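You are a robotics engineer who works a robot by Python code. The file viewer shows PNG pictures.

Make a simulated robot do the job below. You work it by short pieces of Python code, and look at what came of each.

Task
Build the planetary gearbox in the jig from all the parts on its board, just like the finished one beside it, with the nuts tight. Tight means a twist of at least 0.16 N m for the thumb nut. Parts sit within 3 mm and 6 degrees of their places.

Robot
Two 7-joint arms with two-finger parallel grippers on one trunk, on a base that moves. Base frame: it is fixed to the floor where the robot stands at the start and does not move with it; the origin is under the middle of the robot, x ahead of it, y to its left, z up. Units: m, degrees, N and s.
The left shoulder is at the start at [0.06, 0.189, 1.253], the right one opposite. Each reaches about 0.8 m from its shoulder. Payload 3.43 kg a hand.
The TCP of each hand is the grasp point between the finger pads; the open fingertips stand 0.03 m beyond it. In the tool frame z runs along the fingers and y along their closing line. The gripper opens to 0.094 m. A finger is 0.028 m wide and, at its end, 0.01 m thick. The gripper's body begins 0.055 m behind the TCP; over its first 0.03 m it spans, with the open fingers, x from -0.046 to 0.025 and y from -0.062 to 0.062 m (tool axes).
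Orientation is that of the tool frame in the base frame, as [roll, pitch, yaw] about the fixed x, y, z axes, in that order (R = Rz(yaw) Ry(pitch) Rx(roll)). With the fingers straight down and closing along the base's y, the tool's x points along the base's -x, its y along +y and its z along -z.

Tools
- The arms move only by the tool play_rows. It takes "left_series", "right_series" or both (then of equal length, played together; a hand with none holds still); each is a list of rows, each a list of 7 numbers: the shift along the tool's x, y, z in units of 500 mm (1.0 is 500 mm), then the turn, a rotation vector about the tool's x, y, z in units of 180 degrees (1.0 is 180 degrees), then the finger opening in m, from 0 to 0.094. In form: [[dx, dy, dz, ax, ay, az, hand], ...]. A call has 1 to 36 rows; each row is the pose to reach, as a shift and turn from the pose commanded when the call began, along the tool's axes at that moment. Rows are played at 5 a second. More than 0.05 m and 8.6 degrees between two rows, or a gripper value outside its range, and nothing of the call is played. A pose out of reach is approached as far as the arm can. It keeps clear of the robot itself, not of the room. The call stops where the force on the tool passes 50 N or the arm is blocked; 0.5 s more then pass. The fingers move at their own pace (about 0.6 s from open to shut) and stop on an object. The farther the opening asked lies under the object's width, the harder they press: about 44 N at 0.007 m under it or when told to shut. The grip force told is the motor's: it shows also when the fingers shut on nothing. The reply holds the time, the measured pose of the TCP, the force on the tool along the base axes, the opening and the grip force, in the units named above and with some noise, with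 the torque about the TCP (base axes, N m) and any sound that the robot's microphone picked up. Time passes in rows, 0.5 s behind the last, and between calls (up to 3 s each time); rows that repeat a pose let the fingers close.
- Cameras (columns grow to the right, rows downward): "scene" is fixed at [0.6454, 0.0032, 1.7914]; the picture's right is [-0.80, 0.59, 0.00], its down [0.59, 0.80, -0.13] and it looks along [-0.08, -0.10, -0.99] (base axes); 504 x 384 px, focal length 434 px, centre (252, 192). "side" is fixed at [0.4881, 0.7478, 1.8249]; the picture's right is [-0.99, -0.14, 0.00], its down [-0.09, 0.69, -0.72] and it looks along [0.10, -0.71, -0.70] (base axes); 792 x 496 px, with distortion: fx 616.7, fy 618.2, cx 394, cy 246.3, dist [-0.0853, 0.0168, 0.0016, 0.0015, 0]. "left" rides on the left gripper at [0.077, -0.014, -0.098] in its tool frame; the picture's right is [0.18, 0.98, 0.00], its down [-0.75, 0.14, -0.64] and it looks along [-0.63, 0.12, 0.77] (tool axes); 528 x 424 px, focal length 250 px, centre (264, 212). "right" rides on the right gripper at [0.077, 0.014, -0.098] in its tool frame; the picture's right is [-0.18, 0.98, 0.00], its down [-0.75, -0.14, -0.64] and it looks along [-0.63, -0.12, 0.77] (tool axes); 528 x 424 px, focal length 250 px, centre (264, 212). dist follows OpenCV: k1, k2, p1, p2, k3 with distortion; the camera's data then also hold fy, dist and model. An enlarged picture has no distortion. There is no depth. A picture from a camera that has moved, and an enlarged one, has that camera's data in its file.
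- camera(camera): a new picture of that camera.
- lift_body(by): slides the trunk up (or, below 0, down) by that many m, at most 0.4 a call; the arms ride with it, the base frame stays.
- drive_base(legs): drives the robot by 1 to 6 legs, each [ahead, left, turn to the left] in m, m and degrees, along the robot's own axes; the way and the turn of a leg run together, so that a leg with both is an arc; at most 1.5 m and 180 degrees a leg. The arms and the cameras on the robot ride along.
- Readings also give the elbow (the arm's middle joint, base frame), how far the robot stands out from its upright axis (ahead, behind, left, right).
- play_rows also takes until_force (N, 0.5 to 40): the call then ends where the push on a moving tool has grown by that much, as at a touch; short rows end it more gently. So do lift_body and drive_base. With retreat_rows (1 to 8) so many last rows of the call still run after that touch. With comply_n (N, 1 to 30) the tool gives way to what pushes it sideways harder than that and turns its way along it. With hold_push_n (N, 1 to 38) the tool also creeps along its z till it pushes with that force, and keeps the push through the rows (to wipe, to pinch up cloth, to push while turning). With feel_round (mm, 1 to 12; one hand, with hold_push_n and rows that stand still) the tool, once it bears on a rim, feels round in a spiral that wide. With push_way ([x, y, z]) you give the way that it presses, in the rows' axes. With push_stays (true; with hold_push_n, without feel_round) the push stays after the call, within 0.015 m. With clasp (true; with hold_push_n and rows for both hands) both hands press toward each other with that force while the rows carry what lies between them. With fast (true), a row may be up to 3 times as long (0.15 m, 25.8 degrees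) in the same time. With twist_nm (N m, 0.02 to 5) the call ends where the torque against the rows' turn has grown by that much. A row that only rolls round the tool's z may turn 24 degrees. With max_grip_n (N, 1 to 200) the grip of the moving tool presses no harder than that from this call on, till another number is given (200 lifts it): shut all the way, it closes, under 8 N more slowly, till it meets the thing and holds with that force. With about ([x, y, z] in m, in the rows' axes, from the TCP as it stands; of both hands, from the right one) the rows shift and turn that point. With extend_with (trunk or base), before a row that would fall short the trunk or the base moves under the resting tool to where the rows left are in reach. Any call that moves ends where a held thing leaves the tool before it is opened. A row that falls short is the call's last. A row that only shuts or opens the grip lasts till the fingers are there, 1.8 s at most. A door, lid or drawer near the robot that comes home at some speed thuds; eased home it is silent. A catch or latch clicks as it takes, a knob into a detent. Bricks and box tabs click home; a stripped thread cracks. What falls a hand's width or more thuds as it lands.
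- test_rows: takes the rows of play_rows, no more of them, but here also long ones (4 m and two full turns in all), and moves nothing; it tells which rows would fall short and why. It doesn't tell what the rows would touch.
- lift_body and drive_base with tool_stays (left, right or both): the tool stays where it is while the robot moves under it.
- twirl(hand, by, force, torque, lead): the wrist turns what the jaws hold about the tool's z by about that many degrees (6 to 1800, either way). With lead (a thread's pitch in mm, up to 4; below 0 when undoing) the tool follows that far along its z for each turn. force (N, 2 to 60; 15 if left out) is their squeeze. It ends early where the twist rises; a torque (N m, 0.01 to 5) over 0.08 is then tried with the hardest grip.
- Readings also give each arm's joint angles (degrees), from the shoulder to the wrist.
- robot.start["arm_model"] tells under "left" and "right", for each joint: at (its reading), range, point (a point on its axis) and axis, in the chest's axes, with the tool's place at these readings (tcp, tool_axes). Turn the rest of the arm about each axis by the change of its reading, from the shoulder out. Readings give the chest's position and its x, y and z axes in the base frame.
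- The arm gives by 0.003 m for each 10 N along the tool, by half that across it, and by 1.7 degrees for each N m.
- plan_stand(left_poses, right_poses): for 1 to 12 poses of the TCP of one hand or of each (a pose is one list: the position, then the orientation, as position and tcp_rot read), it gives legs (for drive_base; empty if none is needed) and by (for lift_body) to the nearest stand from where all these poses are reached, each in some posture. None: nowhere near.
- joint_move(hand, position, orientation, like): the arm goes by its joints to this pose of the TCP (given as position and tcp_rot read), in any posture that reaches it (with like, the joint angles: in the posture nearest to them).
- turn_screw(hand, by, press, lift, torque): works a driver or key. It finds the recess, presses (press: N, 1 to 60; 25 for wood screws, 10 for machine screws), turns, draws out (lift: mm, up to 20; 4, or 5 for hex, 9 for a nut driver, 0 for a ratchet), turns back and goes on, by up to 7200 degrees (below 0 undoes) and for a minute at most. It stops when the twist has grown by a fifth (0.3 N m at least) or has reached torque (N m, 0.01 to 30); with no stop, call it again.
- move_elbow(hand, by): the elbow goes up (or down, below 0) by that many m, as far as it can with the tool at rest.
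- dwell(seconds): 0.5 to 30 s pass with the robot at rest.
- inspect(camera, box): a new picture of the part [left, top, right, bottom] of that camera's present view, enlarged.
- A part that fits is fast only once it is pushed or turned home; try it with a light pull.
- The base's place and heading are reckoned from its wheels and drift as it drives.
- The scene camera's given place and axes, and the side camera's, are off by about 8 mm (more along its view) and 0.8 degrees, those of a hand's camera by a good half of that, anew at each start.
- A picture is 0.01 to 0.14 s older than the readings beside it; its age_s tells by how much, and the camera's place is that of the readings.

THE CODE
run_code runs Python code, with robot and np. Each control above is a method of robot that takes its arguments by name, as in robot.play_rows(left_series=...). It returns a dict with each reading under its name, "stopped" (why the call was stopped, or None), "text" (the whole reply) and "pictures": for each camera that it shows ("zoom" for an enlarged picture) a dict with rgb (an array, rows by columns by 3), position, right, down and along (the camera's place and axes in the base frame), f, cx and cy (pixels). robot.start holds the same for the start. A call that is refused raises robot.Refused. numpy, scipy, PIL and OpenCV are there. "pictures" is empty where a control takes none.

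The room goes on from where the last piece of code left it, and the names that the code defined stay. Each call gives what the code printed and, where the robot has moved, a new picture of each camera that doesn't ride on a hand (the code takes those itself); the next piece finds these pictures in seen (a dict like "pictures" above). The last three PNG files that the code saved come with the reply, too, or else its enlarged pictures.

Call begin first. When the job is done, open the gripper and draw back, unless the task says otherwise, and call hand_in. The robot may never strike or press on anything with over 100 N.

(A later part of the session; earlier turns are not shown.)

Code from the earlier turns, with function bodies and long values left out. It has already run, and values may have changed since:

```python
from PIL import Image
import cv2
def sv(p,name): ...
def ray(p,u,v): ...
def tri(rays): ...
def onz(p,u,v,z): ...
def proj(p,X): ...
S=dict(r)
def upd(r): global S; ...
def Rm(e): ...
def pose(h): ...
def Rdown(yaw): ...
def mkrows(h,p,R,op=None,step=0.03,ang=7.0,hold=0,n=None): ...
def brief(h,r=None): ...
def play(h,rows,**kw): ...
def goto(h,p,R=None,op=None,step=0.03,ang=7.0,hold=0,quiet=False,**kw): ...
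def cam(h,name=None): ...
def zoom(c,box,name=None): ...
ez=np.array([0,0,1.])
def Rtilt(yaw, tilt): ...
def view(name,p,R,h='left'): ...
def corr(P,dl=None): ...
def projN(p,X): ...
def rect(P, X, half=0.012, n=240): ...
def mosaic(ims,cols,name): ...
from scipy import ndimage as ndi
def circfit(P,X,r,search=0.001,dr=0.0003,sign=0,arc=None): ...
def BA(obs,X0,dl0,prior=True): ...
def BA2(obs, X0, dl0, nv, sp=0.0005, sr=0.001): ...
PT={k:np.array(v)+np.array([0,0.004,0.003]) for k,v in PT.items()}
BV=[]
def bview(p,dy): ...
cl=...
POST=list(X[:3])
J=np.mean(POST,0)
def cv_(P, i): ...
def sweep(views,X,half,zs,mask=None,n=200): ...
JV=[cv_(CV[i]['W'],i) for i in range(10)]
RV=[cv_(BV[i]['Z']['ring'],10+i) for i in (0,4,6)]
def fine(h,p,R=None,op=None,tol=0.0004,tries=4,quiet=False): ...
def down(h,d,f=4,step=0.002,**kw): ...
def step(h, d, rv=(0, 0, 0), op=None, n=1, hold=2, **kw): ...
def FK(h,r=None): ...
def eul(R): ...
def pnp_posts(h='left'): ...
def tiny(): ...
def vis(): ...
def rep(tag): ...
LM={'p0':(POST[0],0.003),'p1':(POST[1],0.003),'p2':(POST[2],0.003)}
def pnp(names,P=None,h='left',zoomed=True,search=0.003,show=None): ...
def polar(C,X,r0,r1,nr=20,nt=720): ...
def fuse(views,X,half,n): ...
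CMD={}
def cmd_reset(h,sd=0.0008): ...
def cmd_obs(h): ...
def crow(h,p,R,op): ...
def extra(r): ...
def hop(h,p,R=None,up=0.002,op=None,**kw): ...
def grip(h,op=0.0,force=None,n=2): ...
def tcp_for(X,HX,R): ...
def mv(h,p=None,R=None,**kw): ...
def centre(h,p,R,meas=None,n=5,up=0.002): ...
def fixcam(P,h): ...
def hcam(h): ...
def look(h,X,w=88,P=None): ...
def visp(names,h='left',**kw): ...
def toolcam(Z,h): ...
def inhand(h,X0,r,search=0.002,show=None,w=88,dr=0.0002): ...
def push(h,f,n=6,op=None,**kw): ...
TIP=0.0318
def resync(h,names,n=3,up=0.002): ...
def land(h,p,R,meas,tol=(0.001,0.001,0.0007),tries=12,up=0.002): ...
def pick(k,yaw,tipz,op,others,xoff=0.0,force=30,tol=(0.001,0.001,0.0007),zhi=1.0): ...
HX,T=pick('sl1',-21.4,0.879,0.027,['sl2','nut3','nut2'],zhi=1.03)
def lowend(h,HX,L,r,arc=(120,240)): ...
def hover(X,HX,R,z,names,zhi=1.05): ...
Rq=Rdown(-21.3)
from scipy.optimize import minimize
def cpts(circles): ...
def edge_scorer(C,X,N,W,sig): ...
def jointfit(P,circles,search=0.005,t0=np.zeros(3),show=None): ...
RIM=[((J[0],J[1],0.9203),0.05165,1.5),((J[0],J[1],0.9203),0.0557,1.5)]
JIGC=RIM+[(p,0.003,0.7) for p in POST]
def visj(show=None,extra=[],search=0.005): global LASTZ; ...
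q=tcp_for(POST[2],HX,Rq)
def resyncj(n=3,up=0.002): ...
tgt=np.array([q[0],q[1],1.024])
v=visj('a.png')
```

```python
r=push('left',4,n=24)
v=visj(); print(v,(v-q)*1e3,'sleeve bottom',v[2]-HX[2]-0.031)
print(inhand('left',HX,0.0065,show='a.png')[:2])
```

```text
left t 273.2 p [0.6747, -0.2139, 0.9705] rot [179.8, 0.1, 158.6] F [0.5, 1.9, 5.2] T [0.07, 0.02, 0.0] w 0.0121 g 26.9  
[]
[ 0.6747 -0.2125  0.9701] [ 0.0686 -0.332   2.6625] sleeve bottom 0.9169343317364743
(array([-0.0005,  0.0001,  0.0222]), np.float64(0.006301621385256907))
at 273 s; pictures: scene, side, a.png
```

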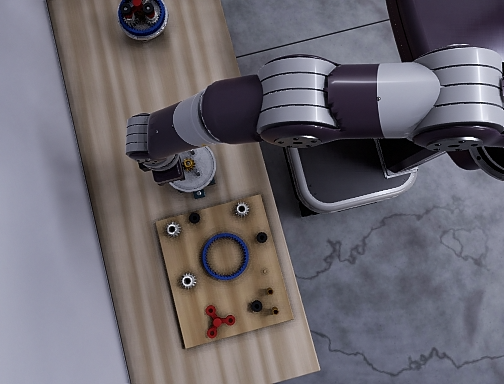

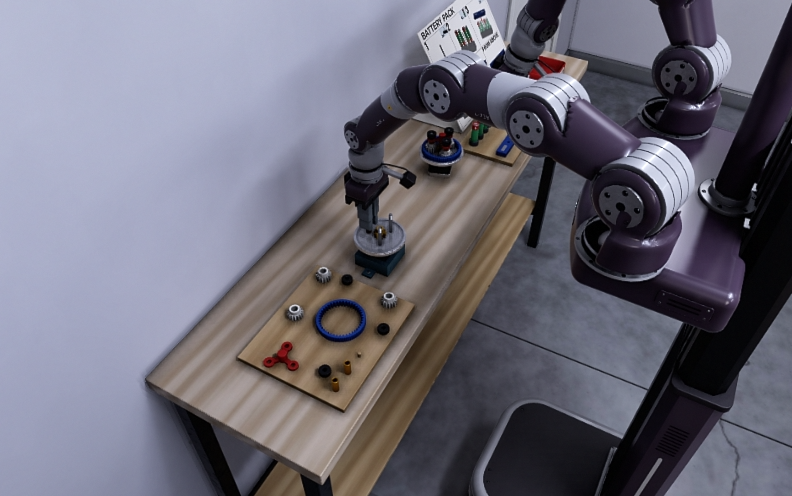

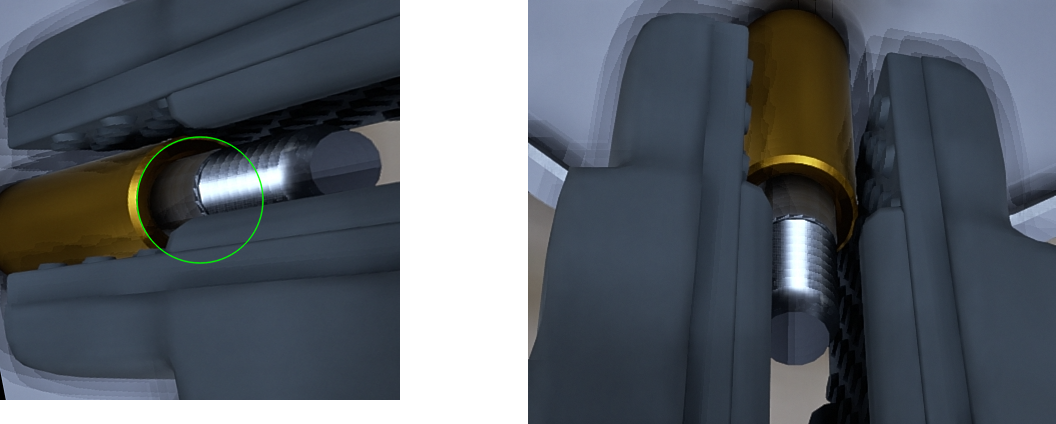

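```python
def release(op,v,rise=0.06,unload=0.001):
    h='left'
    step(h,(0,0,unload),hold=1)
    grip(h,op,None,2)
    C=CMD[h]; C['p']=np.array(v,float); C['P']=np.ones(3)*0.0008**2
    r=mv(h,C['p']+rise*ez,step=0.015,until_force=8)
    if r['stopped']: raise RuntimeError('caught')
def hover(X,HX,R,z,zhi=1.05,tol=(0.0007,0.0007,0.0012)):
    h='left'; q=tcp_for(X,HX,R); p=CMD[h]['p']
    mv(h,(p[0],p[1],0.97),quiet=True)
    mv(h,np.array([0.69,-0.08,zhi]),R,quiet=True)
    mv(h,(q[0],q[1],zhi),R,quiet=True)
    mv(h,(q[0],q[1],z+0.008),R,quiet=True)
    resyncj(3)
    tgt=np.array([q[0],q[1],z]); hop(h,tgt,R)
    return land(h,tgt,R,visj,tol=tol)
def visb(names,h='left',show=None):
    P=hcam(h); t,s=jointfit(P,[LM[k] for k in names],0.004,show=show); return CMD[h]['p']+t
release(0.024,v)
mv('left',(0.67,-0.08,1.05),quiet=True)
HX,T=pick('sl2',-21.4,0.879,0.027,['sl3','nut3','car'],zhi=1.0)
print(lowend('left',HX,0.0300,0.0065)*1e3)
Rq=Rdown(-81.3); q=tcp_for(POST[1],HX,Rq)
v=hover(POST[1],HX,Rq,0.9675+HX[2]+0.030+0.004)
visj('b.png')
```

```text
left t 274.5 p [0.6743, -0.2138, 0.9701] rot [179.8, 0.0, 158.6] F [0.5, 0.1, 1.0] T [0.03, 0.01, 0.01] w 0.024 g 0.1  
left t 277.5 p [0.6747, -0.2153, 1.0298] rot [179.8, 0.0, 158.6] F [-0.3, -0.2, 0.6] T [-0.01, -0.01, 0.03] w 0.024 g 0.0  
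pnp residual 0.49380151795016236
pnp residual 0.9056185663187813
resync [[1.5, -0.0, -2.2], [1.9, 1.4, -1.8]]
pnp residual 0.811379665936009
pnp residual 0.7554415024270966
pnp residual 2.1898364836212827
pnp residual 2.1634827475296965
pnp residual 0.5065770082402188
pnp residual 1.8019197605935715
landed [[-2.2, 1.7, 1.3], [-1.5, 0.9, 1.7], [-1.2, 0.7, 1.6], [1.3, 0.1, -0.9], [0.4, 1.0, 0.5], [0.4, -0.2, -0.5]]
left t 292.0 p [0.6643, 0.1097, 0.9134] rot [179.9, 0.0, 158.6] F [0.2, 1.3, -0.5] T [0.0, -0.02, -0.02] w 0.012 g 24.6  
pnp residual 1.3402101720882378
in hand [ 1.4239 -0.3303 19.4575] 6.359822389591383
left t 293.5 p [0.6628, 0.1095, 0.9445] rot [180.0, 0.0, 158.6] F [-0.1, 0.0, -0.3] T [0.03, 0.0, 0.0] w 0.012 g 24.9  
in hand [ 1.5247 -0.3593 19.4575] 6.272563377868737
[ 0.6598 -0.2655 49.4575]
resync [[-0.1, 1.5, 2.2], [0.1, 2.6, 0.8], [-0.3, 1.0, 0.4]]
landed [[-1.0, 1.3, -0.0], [-0.8, 0.5, 0.0], [-0.5, -0.2, -0.0]]
at 305 s; pictures: scene, side, a.png, b.png
```

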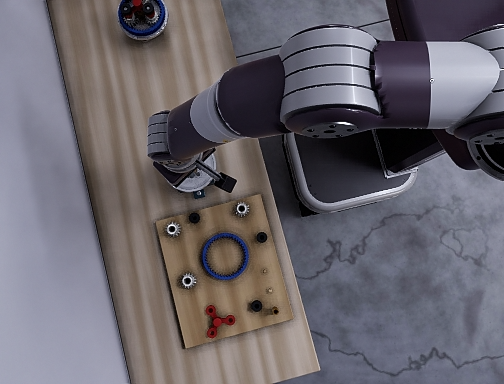

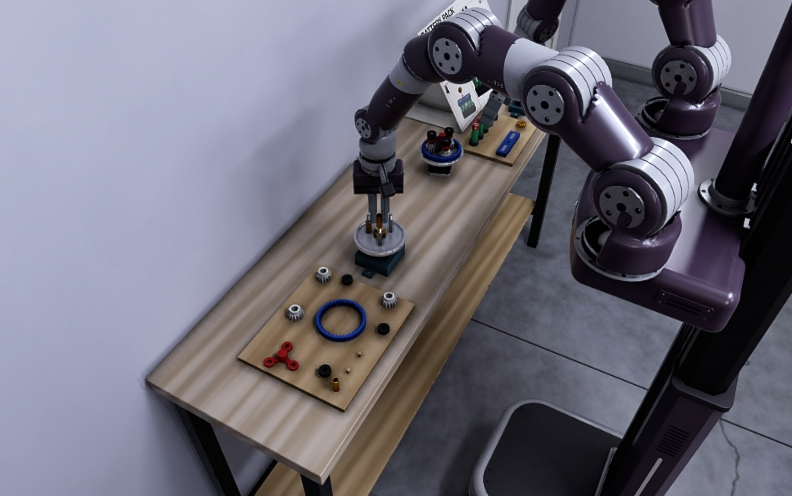

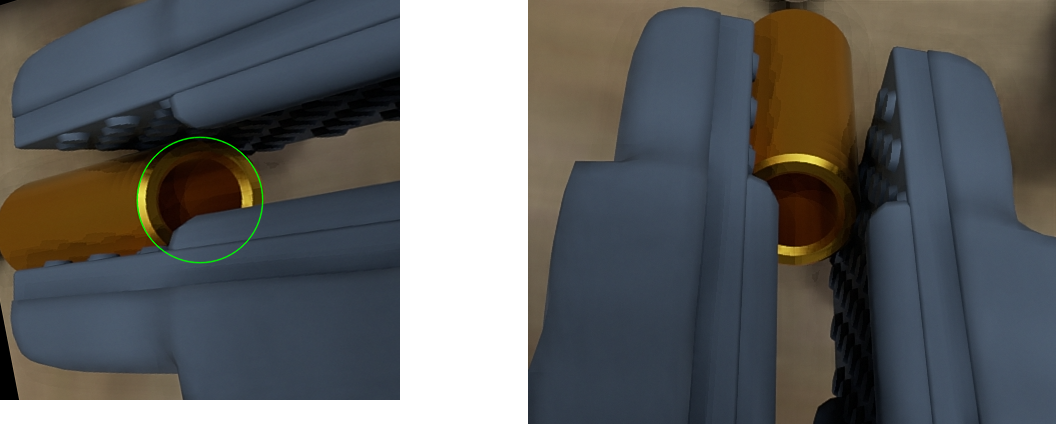

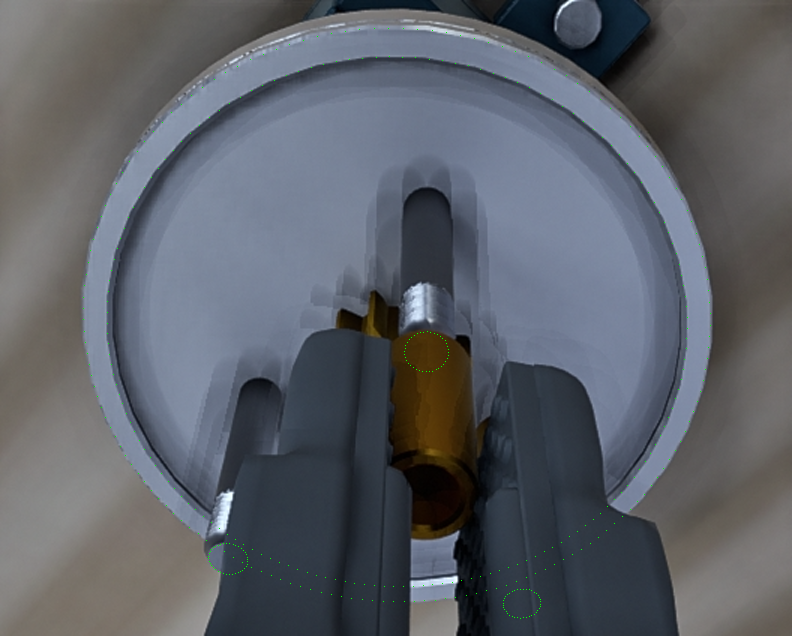

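```python
mv('left',CMD['left']['p']+0.004*ez,quiet=True)
HX,rr,T=inhand('left',np.array([0,0,0.0222]),0.0065); lo=lowend('left',HX,0.030,0.0065); print(HX*1e3,rr,lo*1e3)
HX[:2]=(HX[:2]+lo[:2])/2
q=tcp_for(POST[1],HX,Rq)
tgt=np.array([q[0],q[1],1.023]); hop('left',tgt,Rq); land('left',tgt,Rq,visj,tol=(0.0007,0.0007,0.0012))
r=push('left',4,n=12)
v=visj(); print(v,(v-q)*1e3,'sleeve bottom',v[2]-HX[2]-0.030)
if v[2]<1.014:
    r=push('left',4,n=32)
    v=visj('a.png'); print(v,(v-q)*1e3,'sleeve bottom',v[2]-HX[2]-0.030)
else: visj('a.png')
```

```text
[-0.7894  0.0881 22.2   ] 0.006069373171788305 [-0.6052  0.0212 52.2   ]
landed [[-0.8, 0.2, 1.0], [0.6, 0.9, 1.2], [-0.1, -0.9, 1.1], [0.2, -1.3, 0.2], [-0.7, -0.5, -0.7], [0.0, -0.7, -0.6]]
left t 313.3 p [0.6441, -0.1769, 1.0076] rot [-179.9, -0.1, 98.8] F [-0.4, 0.8, 0.4] T [0.02, 0.02, 0.0] w 0.012 g 24.4  
[]
[ 0.6446 -0.1748  1.0071] [-0.4656 -0.0246 39.6457] sleeve bottom 0.9549451230682247
left t 319.9 p [0.6443, -0.1767, 0.9704] rot [179.9, 0.0, 98.7] F [0.2, 1.0, 5.0] T [0.04, -0.03, 0.03] w 0.012 g 25.0  
[]
[ 0.6447 -0.1747  0.9708] [-0.362   0.0383  3.2681] sleeve bottom 0.9185674835837293
at 320 s; pictures: scene, side, a.png
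```

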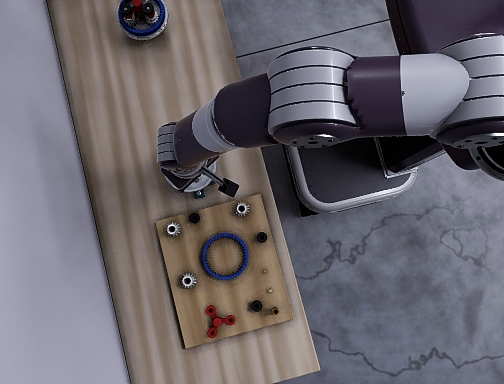

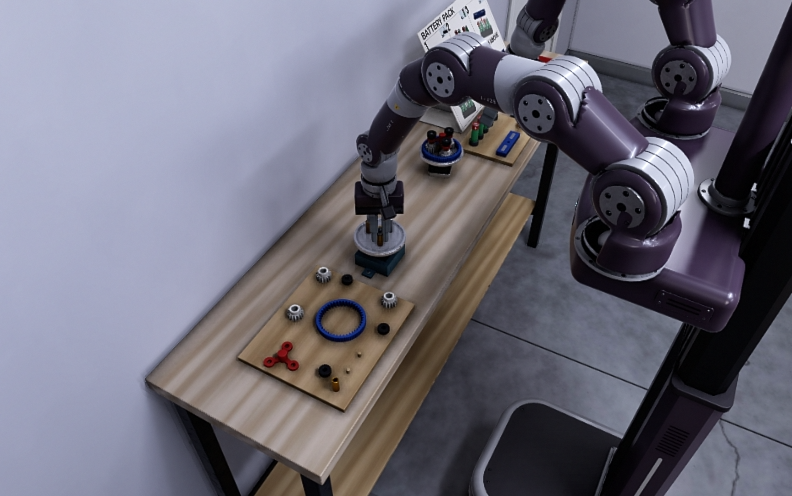

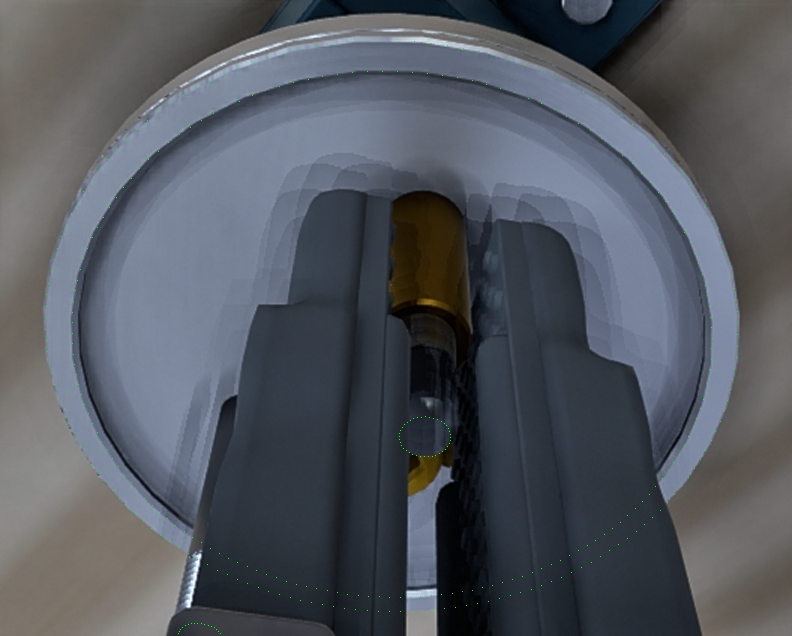

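```python
release(0.024,v)
rs=[circfit(C,np.array([0.700,-0.004,0.8724]),0.0503,0.002,0.0005) for C in RV]; print(rs)
RINGC=np.mean([x[0] for x in rs],0); LM['ring']=(RINGC,float(np.mean([x[1] for x in rs])),2.0)
ONB=['pl1','pl2','pl3','nut1','nut2','nut3','sl3','car','ring']
def visb(show=None,ex=[]):
    h='left'; P=hcam(h); t,s=jointfit(P,[LM[k] for k in ONB if k not in ex],0.005,show=show); return CMD[h]['p']+t
def resyncm(meas,n=3,up=0.002):
    h='left'; es=[]
    for i in range(n):
        if i: hop(h,CMD[h]['p'],None,up)
        es.append(meas()-CMD[h]['p'])
    e=np.mean(es,0); CMD[h]['p']=CMD[h]['p']+e; CMD[h]['P']=np.ones(3)*(0.0005**2/n); print('resync',np.round(np.array(es)*1e3,1).tolist()); return e
def pick(k,yaw,tipz,op,xoff=0.0,force=30,tol=(0.001,0.001,0.0007),zhi=1.0):
    h='left'; R=Rdown(yaw); X,rad=LM[k][:2]; g=X-R[:,0]*xoff
    mv(h,(g[0],g[1],max(zhi,0.96)),R,op=op,quiet=True)
    mv(h,(g[0],g[1],0.95),R,quiet=True)
    mv(h,(g[0],g[1],X[2]+TIP+0.008),R,quiet=True)
    resyncm(visb,2)
    tgt=np.array([g[0],g[1],tipz+TIP])
    r=mv(h,tgt,R,step=0.006,until_force=8,quiet=True)
    if r['stopped']: raise RuntimeError('touched')
    v=land(h,tgt,R,visb,tol)
    grip(h,0.0,force,3)
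    v2=visb('b.png',ex=[k]); print('moved at the grip',(v2-v)*1e3)
    if np.abs(v2-v).max()<0.0012: v=v2
    H0=R.T@(X-v); print('expected',H0*1e3); H0[1]=0.0002
    H,rr,T=inhand(h,H0,rad,0.0012); print('in hand',H*1e3,rr*1e3)
    mv(h,CMD[h]['p']+0.03*ez,step=0.01)
    H,rr,T=inhand(h,H,rad,0.001,show='a.png'); print('in hand',H*1e3,rr*1e3)
    ONB.remove(k)
    return H,T
mv('left',(0.67,-0.08,1.05),Rdown(-21.4),quiet=True)
HX,T=pick('sl3',-21.4,0.879,0.027)
lo=lowend('left',HX,0.0300,0.0065); print(lo*1e3)
```

```text
left t 321.6 p [0.6443, -0.1772, 0.9704] rot [179.9, 0.0, 98.7] F [-0.2, -0.1, -0.7] T [-0.01, -0.01, 0.03] w 0.0238 g 0.1  
left t 324.6 p [0.6431, -0.1751, 1.0268] rot [179.9, 0.1, 98.7] F [0.2, 0.8, 1.1] T [-0.03, -0.01, -0.02] w 0.0238 g 0.0  
[(array([ 0.6997, -0.005 ,  0.8724]), np.float64(0.049512923153936496), np.float64(4.8649644092732895)), (array([ 0.6992, -0.0049,  0.8724]), np.float64(0.04976418451030242), np.float64(4.913560620153987)), (array([ 0.6995, -0.005 ,  0.8724]), np.float64(0.04948490992788412), np.float64(5.028534439338283))]
resync [[2.9, 0.9, 0.0], [1.9, 0.9, -0.9]]
landed [[0.6, -0.3, 3.0], [-0.5, 0.3, 0.4]]
left t 336.4 p [0.6793, 0.149, 0.9112] rot [179.9, 0.0, 158.5] F [0.7, 1.1, -0.3] T [0.01, -0.04, -0.01] w 0.0119 g 25.7  
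moved at the grip [-0.5354 -1.0008 -0.5085]
expected [ 0.3837  0.8369 20.9155]
in hand [-0.1213  0.0312 20.9155] 6.510549596220997
left t 337.7 p [0.677, 0.1476, 0.9401] rot [179.9, 0.0, 158.5] F [-0.2, 0.6, -0.5] T [0.0, 0.01, 0.01] w 0.0119 g 26.9  
in hand [-0.0856  0.0763 20.9155] 6.473180826518875
[-0.1577  0.1021 50.9155]
at 338 s; pictures: scene, side, b.png, a.png
```

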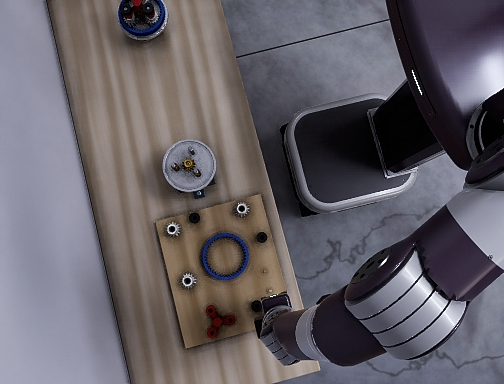

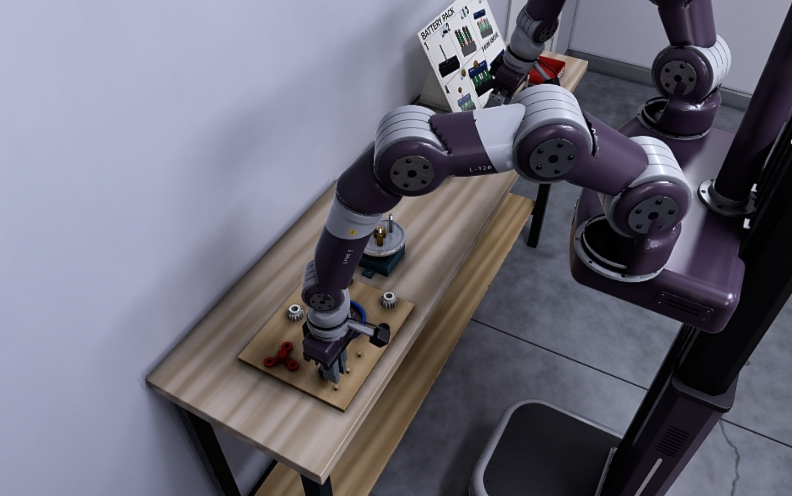

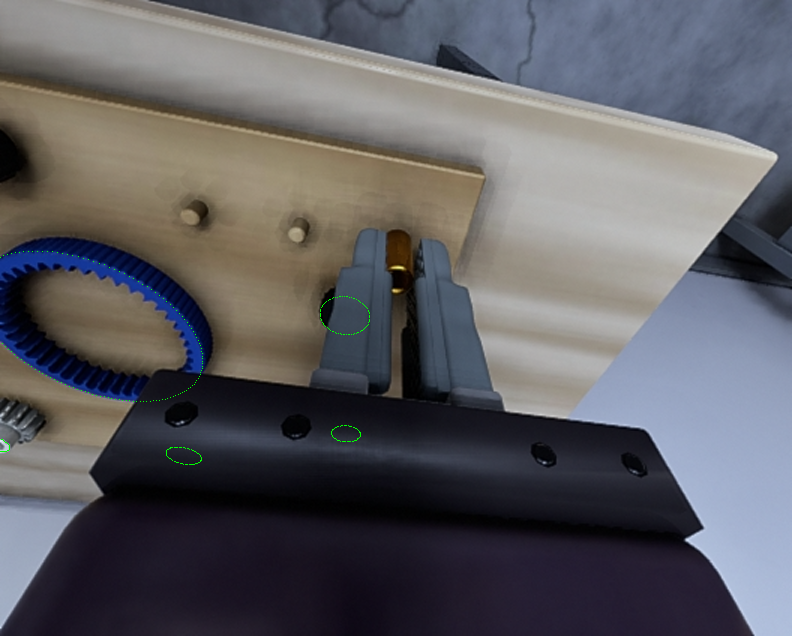

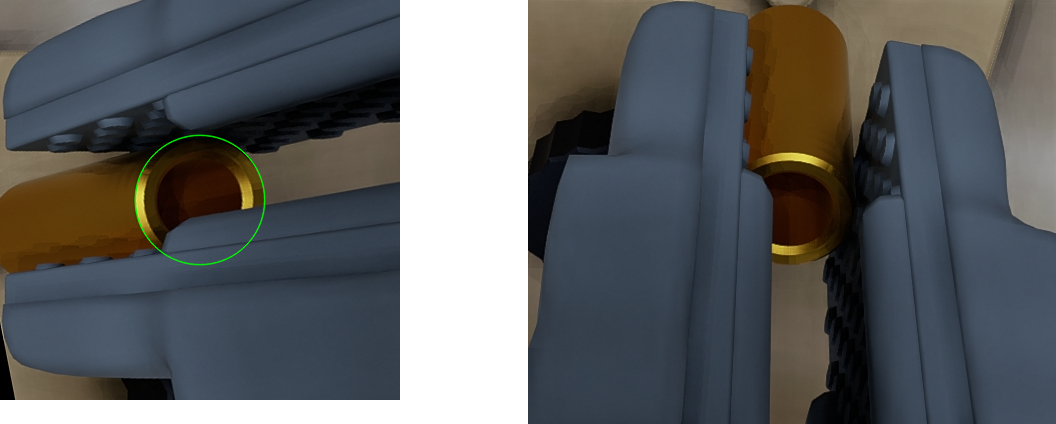

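```python
Rq=Rdown(38.7); q=tcp_for(POST[0],HX,Rq)
v=hover(POST[0],HX,Rq,0.9675+HX[2]+0.030+0.004)
r=push('left',4,n=12)
v=visj(); print(v,(v-q)*1e3,'sleeve bottom',v[2]-HX[2]-0.030)
if v[2]<1.013:
    r=push('left',4,n=32)
    v=visj('a.png'); print(v,(v-q)*1e3,'sleeve bottom',v[2]-HX[2]-0.030)
else: visj('a.png')
```

```text
resync [[-0.1, 0.5, -1.0], [-0.6, 1.1, -1.3], [0.8, 1.7, -0.3]]
landed [[-0.2, 0.9, -1.2], [0.8, 0.4, -0.2], [0.0, -0.1, -0.2]]
left t 351.9 p [0.6282, -0.22, 1.0037] rot [-179.9, 0.2, -141.2] F [-1.2, 0.2, -0.4] T [0.03, 0.0, 0.0] w 0.0119 g 25.9  
[]
[ 0.6282 -0.2197  1.0046] [ 0.0913 -0.4483 37.1615] sleeve bottom 0.9537121267050173
left t 358.4 p [0.6271, -0.2201, 0.9697] rot [-180.0, 0.1, -141.2] F [0.1, 0.9, 4.1] T [0.01, 0.03, 0.01] w 0.0119 g 26.3  
[]
[ 0.6281 -0.2196  0.9692] [-0.0096 -0.3258  1.7212] sleeve bottom 0.9182718537888205
at 358 s; pictures: scene, side, a.png
```

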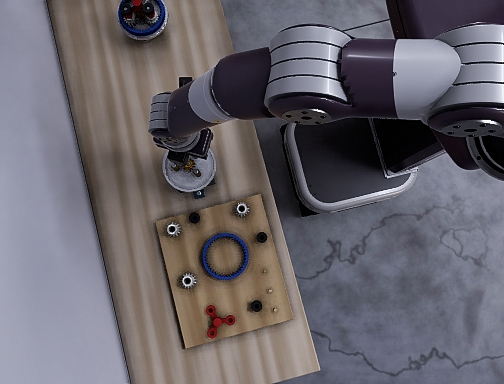

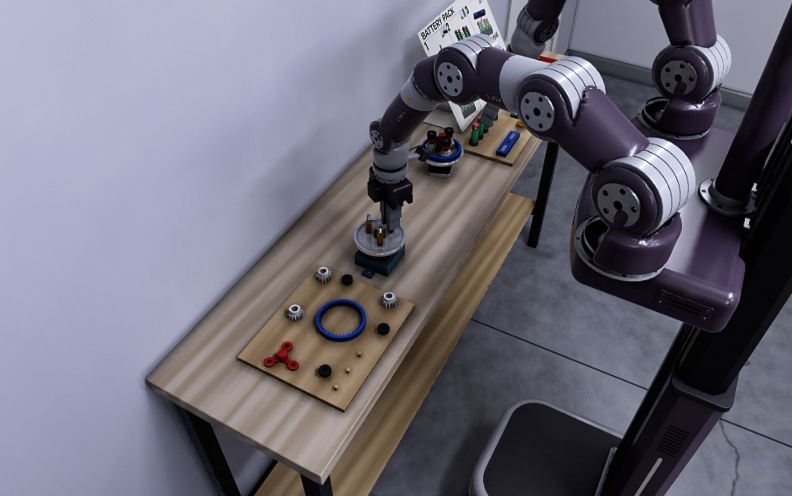

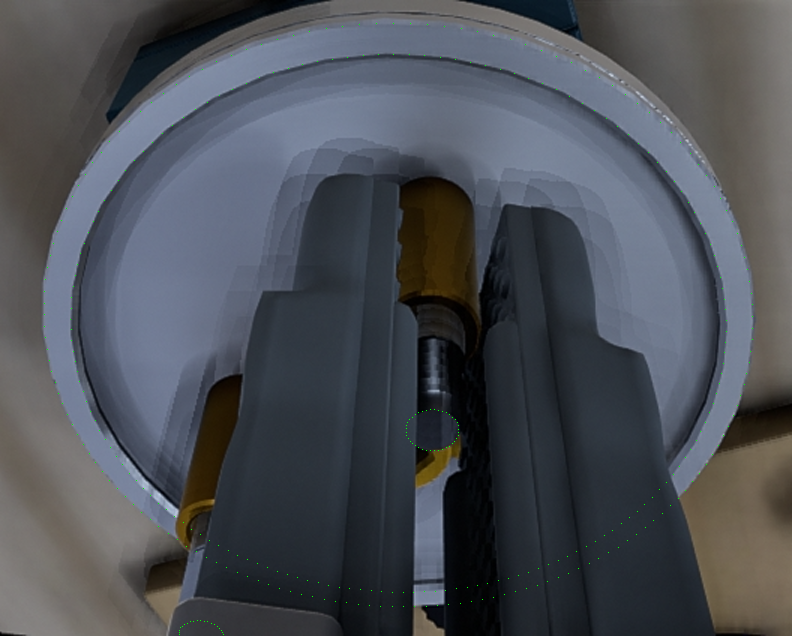

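```python
release(0.024,v)
def shifted(Z,t):
    C=corr(Z); C['position']=C['position']+t; return C
def jigviews(yaws,z=1.03,off=0.04,w=100,X=None):
    out=[]
    for yaw in yaws:
        R=Rdown(yaw); mv('left',np.array([J[0],J[1],z])-R[:,0]*off,R,op=0.07,quiet=True)
        visj(); t=LASTZ['t']; out.append(shifted(look('left',np.array([J[0],J[1],0.932]) if X is None else X,w=w),t) if w else shifted(LASTZ,t))
    return out
SV=jigviews([38.7,-21.3,-81.3])
def teeth_overlay(views,X,N,ph,half,n=400,rt=0.017):
    im=(fuse(views,X,half,n) if len(views)>1 else rect(views[0],np.array(X),half,n)).copy()
    for k in range(N):
        a=np.radians(ph+k*360/N); 
        p1=(n/2-0.5+np.cos(a)*rt*0.75/half*n/2,n/2-0.5-np.sin(a)*rt*0.75/half*n/2); p2=(n/2-0.5+np.cos(a)*rt*1.05/half*n/2,n/2-0.5-np.sin(a)*rt*1.05/half*n/2)
        cv2.line(im,tuple(int(x*16) for x in p1),tuple(int(x*16) for x in p2),(255,0,0),1,cv2.LINE_AA,4)
    return im
def phase(views,X,N,r0,r1,arc=None):
    zs=[]
    for C in views:
        pr=polar(C,X,r0,r1).mean(2).mean(0); th=np.linspace(0,2*np.pi,len(pr),endpoint=False)
        pr=pr-ndi.uniform_filter1d(pr,int(len(pr)/N),mode='wrap')
        w=np.ones(len(pr)) if arc is None else (np.cos(th-np.radians(arc[0]))>np.cos(np.radians(arc[1])))*1.0
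        zs.append((pr*w*np.exp(1j*N*th)).sum()/w.sum())
    return np.degrees(np.angle(np.sum(zs)))/N%(360/N),np.round(np.degrees(np.angle(zs))/N%(360/N),1)
XS=np.array([J[0],J[1],0.9323])
phS,l=phase(SV,XS,12,0.0105,0.013); print('sun',phS,l)
ims=[teeth_overlay(SV,XS,12,phS,0.019,rt=0.014)]
PH={}
for k in ('pl1','pl2','pl3'):
    vs=[cv_(BV[i]['Z'][k],10+i) for i in cl[k]]; X=np.array([*PT[k][:2],0.8723])
    PH[k],l=phase(vs,X,15,0.0135,0.016); print(k,PH[k],l); ims.append(teeth_overlay(vs,X,15,PH[k],0.019))
mosaic(ims,4,'a.png')
```

```text
left t 359.7 p [0.628, -0.2199, 0.9685] rot [179.9, 0.1, -141.2] F [0.4, -1.0, 0.2] T [-0.03, -0.02, -0.01] w 0.0235 g 0.0  
left t 362.7 p [0.6272, -0.2206, 1.0279] rot [179.9, 0.1, -141.2] F [0.1, 0.2, -0.1] T [0.01, 0.0, 0.01] w 0.0235 g 0.0  
sun 5.476338796110709 [3.5 4.6 9.5]
pl1 19.111768024301362 [19.2 19.  19.3 18.9 19.1]
pl2 3.3755357923660005 [3.3 3.5 3.2]
pl3 8.015022265788833 [7.6 8.1 8.7 8.  7.5]
at 369 s; pictures: scene, side, a.png
```

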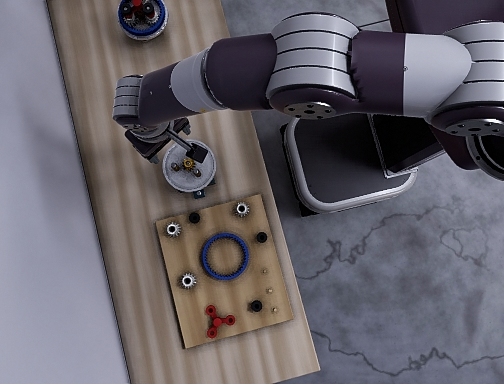

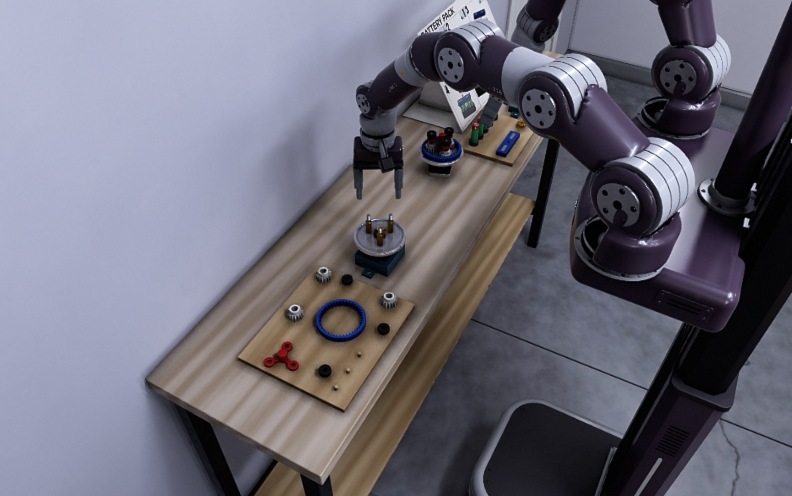

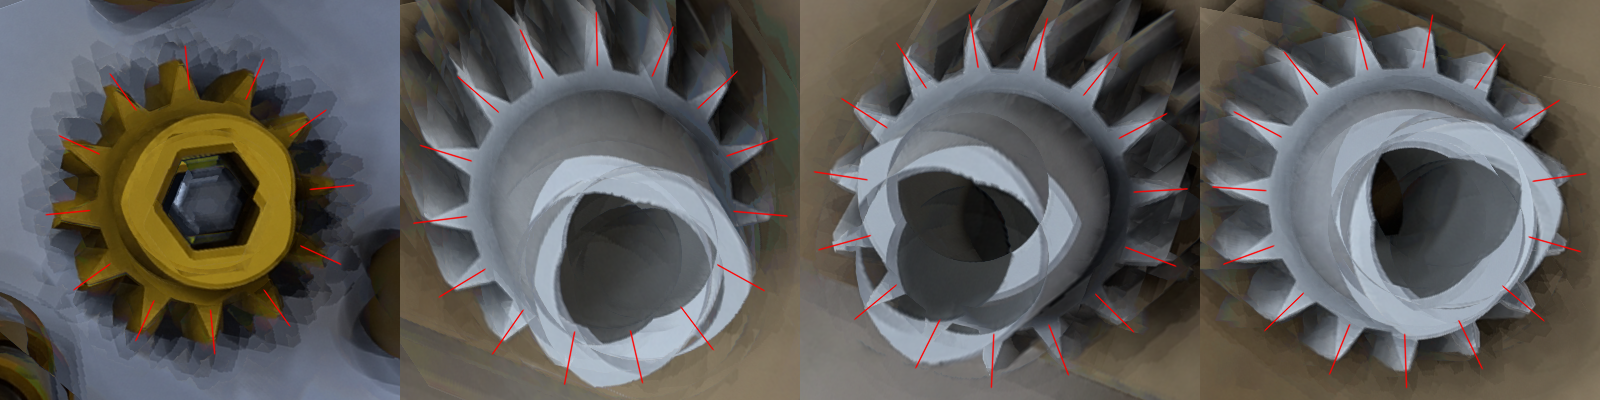

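```python
mv('left',(0.70,-0.10,1.03),Rdown(-17.9),quiet=True)
HX,T=pick('pl3',-17.9,0.8737,0.036,zhi=0.98)
def hand_phase(T,HX):
    X=np.array([-HX[0],HX[1],-HX[2]-0.0087]); ph,_=phase([T],X,15,0.0135,0.016,arc=(180,50)); return ph,teeth_overlay([T],X,15,ph,0.019)
X_,rr,T=inhand('left',HX,0.01064,0.001,w=110)
ph,im=hand_phase(T,HX); print(ph,(PH['pl3']+17.9)%24); Image.fromarray(im).save('c.png')
```

```text
resync [[1.1, 0.7, -0.9], [0.7, -0.9, -1.0]]
landed [[-0.1, -1.4, 0.1], [1.8, -1.6, -0.5], [1.5, 0.1, -0.2], [0.5, -0.1, 1.0], [0.6, 0.3, -0.0]]
left t 383.4 p [0.7927, -0.0099, 0.907] rot [-179.8, -0.3, 162.1] F [-0.3, -0.3, 2.6] T [-0.03, -0.04, 0.05] w 0.0198 g 25.9  
moved at the grip [-0.2373 -0.2943  0.5755]
expected [-0.7399  0.0877 25.15  ]
in hand [-0.8994  0.0654 25.15  ] 10.63334740546949
left t 384.7 p [0.794, -0.0094, 0.9352] rot [-179.9, -0.3, 162.1] F [0.9, 0.3, 0.5] T [-0.01, -0.04, -0.03] w 0.0198 g 26.0  
in hand [-0.8908  0.0789 25.15  ] 10.635107351658323
0.9745267132196322 1.9150222657888314
at 385 s; pictures: scene, side, b.png, a.png, c.png
```

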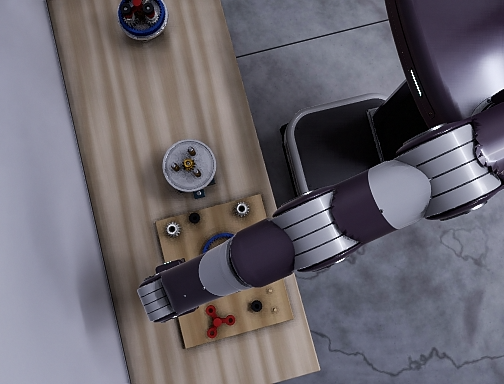

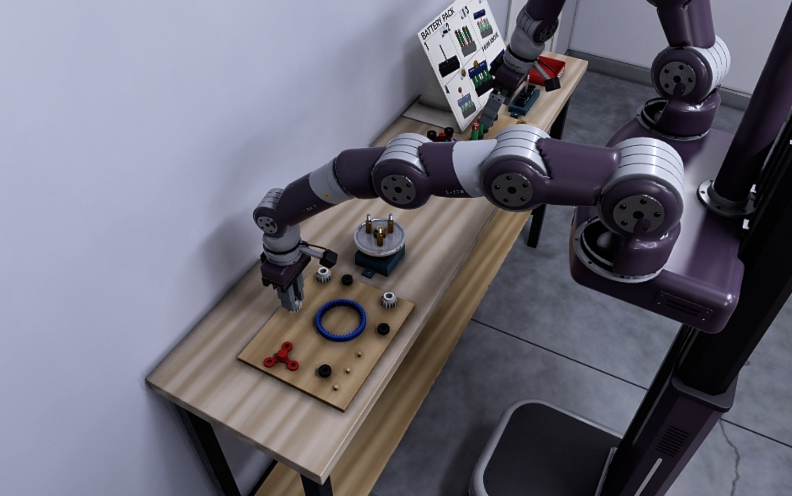

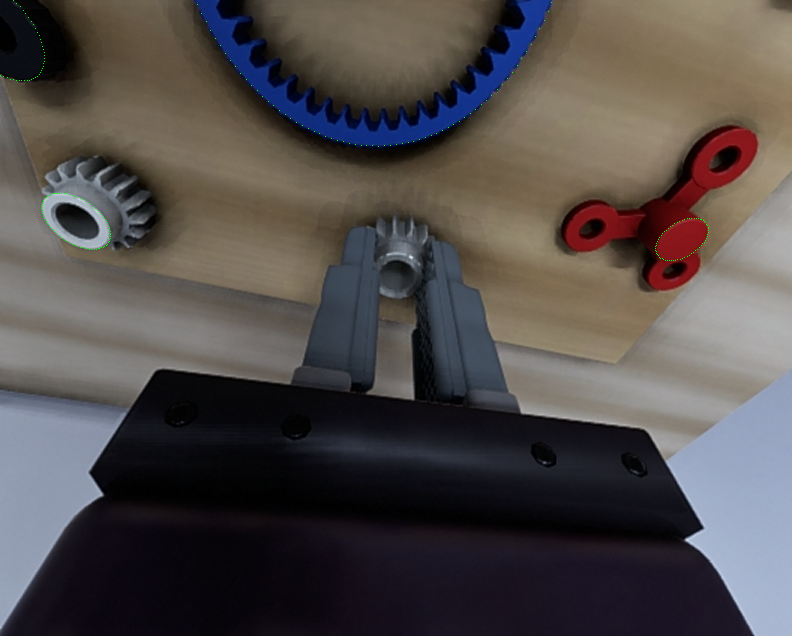

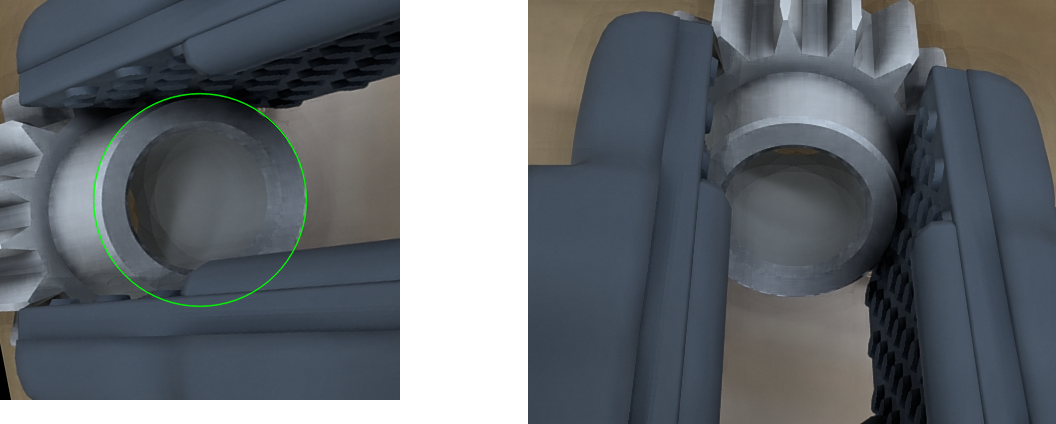

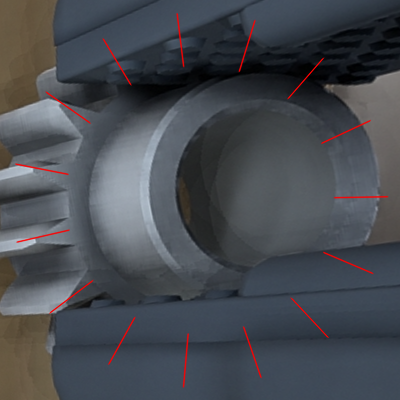

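```python
def seat(HX,q,L,zbot,f=4,rounds=4,n=16,show='a.png'):
    last=9
    for i in range(rounds):
        r=push('left',f,n=n)
        v=visj(show); b=v[2]-HX[2]-L; print('off',np.round((v-q)[:2]*1e3,2),'bottom',round(b,4))
        if b<zbot+0.0012 and S['left_force'][2]>f*0.5: break
        if last-b<0.001: print('stuck'); break
        last=b
    return v
Rq=Rdown(-20.7); q=tcp_for(POST[2],HX,Rq)
v=hover(POST[2],HX,Rq,0.9675+HX[2]+0.023+0.004)
mv('left',(q[0],q[1],0.948+HX[2]+0.023+0.004),Rq,step=0.005,until_force=5)
tgt=np.array([q[0],q[1],0.948+HX[2]+0.023+0.003]); land('left',tgt,Rq,visj,tol=(0.0006,0.0006,0.0012))
v=seat(HX,q,0.023,0.918)
```

```text
resync [[0.5, 1.5, 0.3], [0.7, 1.1, 0.1], [0.9, 0.0, 0.0]]
landed [[-0.6, -1.5, 0.6], [-0.4, 0.1, -0.1]]
left t 395.8 p [0.6728, -0.2126, 1.0008] rot [179.9, -0.1, 159.4] F [1.0, 0.5, -0.7] T [0.03, 0.0, 0.02] w 0.0198 g 25.3  
landed [[-0.4, 0.5, -1.1]]
left t 399.3 p [0.6729, -0.2129, 0.9747] rot [179.9, -0.1, 159.4] F [0.6, 0.1, -0.3] T [0.03, -0.02, 0.01] w 0.0198 g 25.4  
[]
off [ 0.5  -0.47] bottom 0.9268
left t 402.7 p [0.6736, -0.2133, 0.9653] rot [180.0, -0.1, 159.3] F [-1.2, 1.0, 4.0] T [-0.04, 0.06, -0.04] w 0.0198 g 25.8  
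[]
off [ 0.71 -0.06] bottom 0.9166
at 403 s; pictures: scene, side, a.png
```

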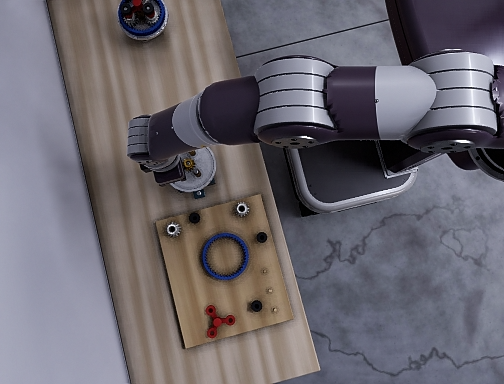

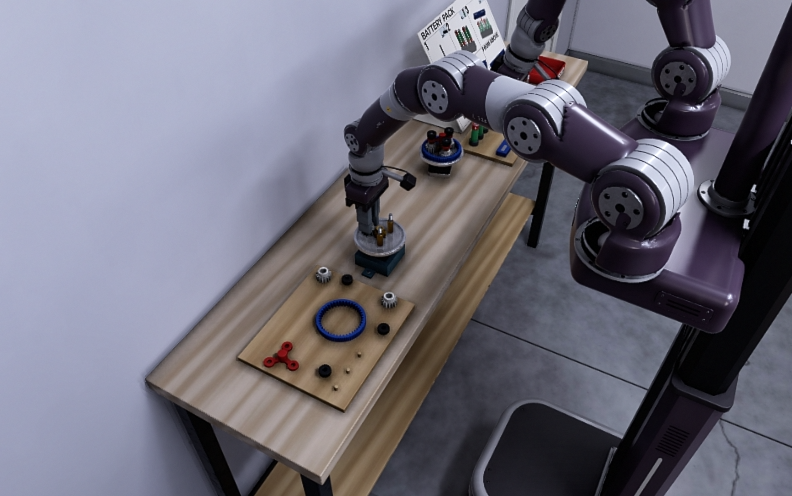

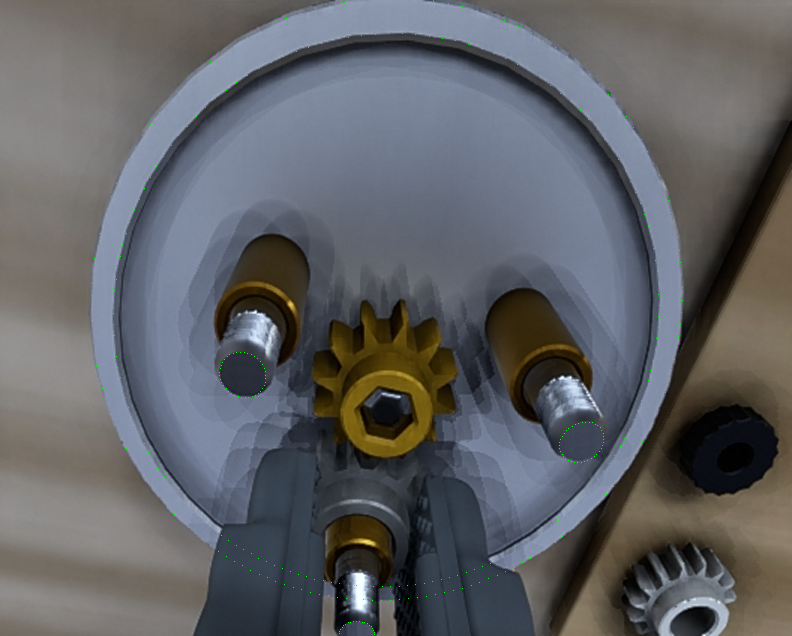

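```python
release(0.031,v)
SV=jigviews([-21.3],w=130)
XP=[np.array([p[0],p[1],0.932]) for p in POST]
print(phase(SV,XS,12,0.0105,0.013),phase(SV,XP[2],15,0.0135,0.016))
ims=[teeth_overlay(SV,XS,12,6.3,0.019,rt=0.014),teeth_overlay(SV,XP[2],15,4.6,0.019)]
mv('left',(0.72,-0.13,1.03),Rdown(-18.8),quiet=True)
HX,T=pick('pl1',-18.8,0.8737,0.036,zhi=0.98)
X_,rr,T=inhand('left',HX,0.01064,0.001,w=110)
ph,im=hand_phase(T,HX); print(ph,(PH['pl1']+18.8)%24); mosaic(ims+[im],3,'c.png'); import os; os.remove('b.png'); os.remove('a.png')
```

```text
left t 404.0 p [0.6726, -0.2128, 0.9655] rot [179.8, -0.2, 159.4] F [-0.9, 0.4, 0.7] T [0.01, 0.02, -0.03] w 0.0306 g 0.1  
left t 407.3 p [0.6731, -0.2127, 1.0247] rot [179.8, -0.1, 159.4] F [0.7, -0.3, 0.2] T [0.04, 0.01, 0.01] w 0.0306 g 0.1  
(np.float64(4.712027881667637), array([4.7])) (np.float64(4.419412884865697), array([4.4]))
resync [[1.9, -1.4, 0.7], [0.6, -1.1, -1.1]]
landed [[2.3, -0.2, 0.6], [1.3, 0.5, 0.6], [-0.1, -0.7, 1.7], [-0.5, -0.3, 0.5]]
left t 419.7 p [0.7576, -0.1194, 0.9065] rot [-180.0, -0.1, 161.5] F [0.4, 0.2, 1.1] T [-0.02, -0.01, -0.01] w 0.0194 g 26.3  
moved at the grip [-0.6107  0.6013 -0.1205]
expected [-0.2231 -0.0324 23.8984]
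in hand [ 0.0132  0.1034 23.8984] 10.549974178573645
left t 421.0 p [0.758, -0.1184, 0.9362] rot [-180.0, -0.1, 161.5] F [-0.4, -0.3, 0.1] T [-0.02, -0.03, -0.03] w 0.0194 g 26.5  
in hand [ 0.1141  0.1838 23.8984] 10.445512078004866
13.167253581215908 13.911768024301367
at 421 s; pictures: scene, side, c.png
```

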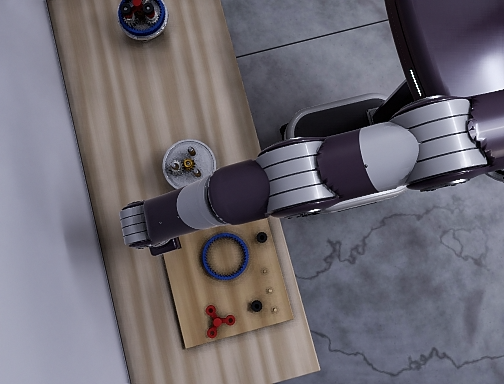

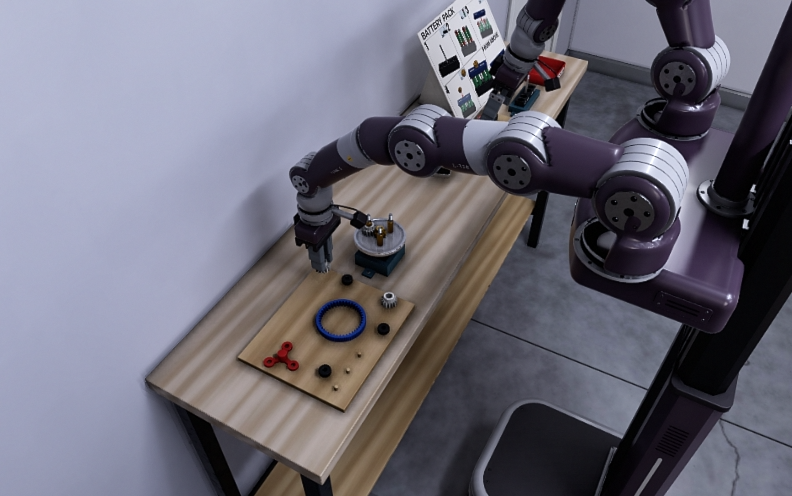

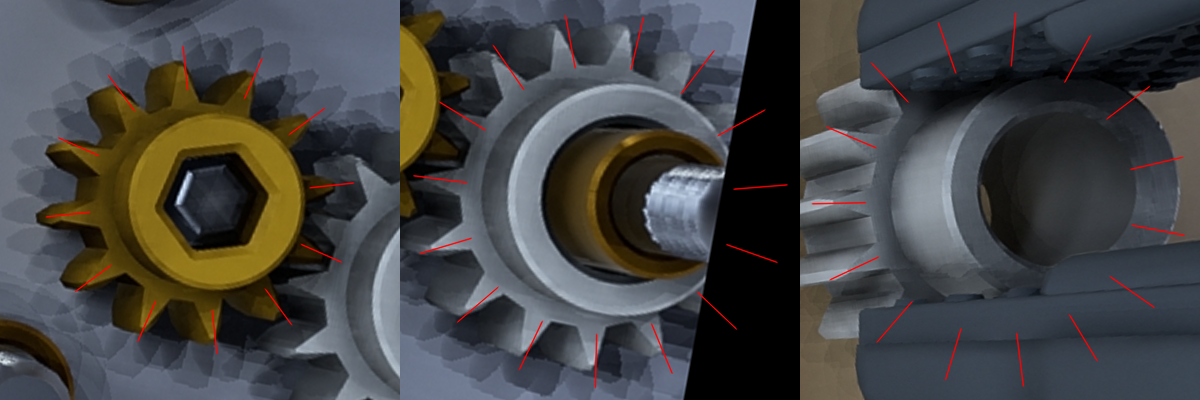

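```python
def place_planet(i,yaw):
    global q,Rq
    Rq=Rdown(yaw); q=tcp_for(POST[i],HX,Rq)
    v=hover(POST[i],HX,Rq,0.9675+HX[2]+0.023+0.004,tol=(0.001,0.001,0.0015))
    r=mv('left',(q[0],q[1],0.948+HX[2]+0.023+0.004),Rq,step=0.005,until_force=5)
    if r['stopped']: raise RuntimeError('touch')
    tgt=np.array([q[0],q[1],0.948+HX[2]+0.023+0.003]); land('left',tgt,Rq,visj,tol=(0.0006,0.0006,0.0012))
    return seat(HX,q,0.023,0.917,n=22)
v=place_planet(1,-80.8)
```

```text
resync [[0.9, 2.5, 0.7], [-0.0, 1.3, 0.9], [0.3, 1.5, -0.4]]
landed [[0.1, -0.3, 1.3]]
left t 430.9 p [0.6438, -0.1767, 0.9971] rot [179.8, -0.1, 99.2] F [-0.1, -0.4, -0.1] T [0.0, 0.0, -0.03] w 0.0194 g 27.1  
landed [[0.1, -0.0, 0.4]]
left t 435.7 p [0.6443, -0.1771, 0.9638] rot [179.8, -0.1, 99.2] F [0.8, -1.0, -0.8] T [-0.02, 0.01, 0.01] w 0.0194 g 26.8  
[]
off [-0.62 -0.3 ] bottom 0.9184
left t 440.4 p [0.6438, -0.177, 0.9648] rot [179.8, -0.1, 99.2] F [-0.3, 0.7, 3.0] T [0.04, 0.03, -0.05] w 0.0194 g 26.1  
[]
off [-0.3  -0.28] bottom 0.917
at 440 s; pictures: scene, side, a.png
```

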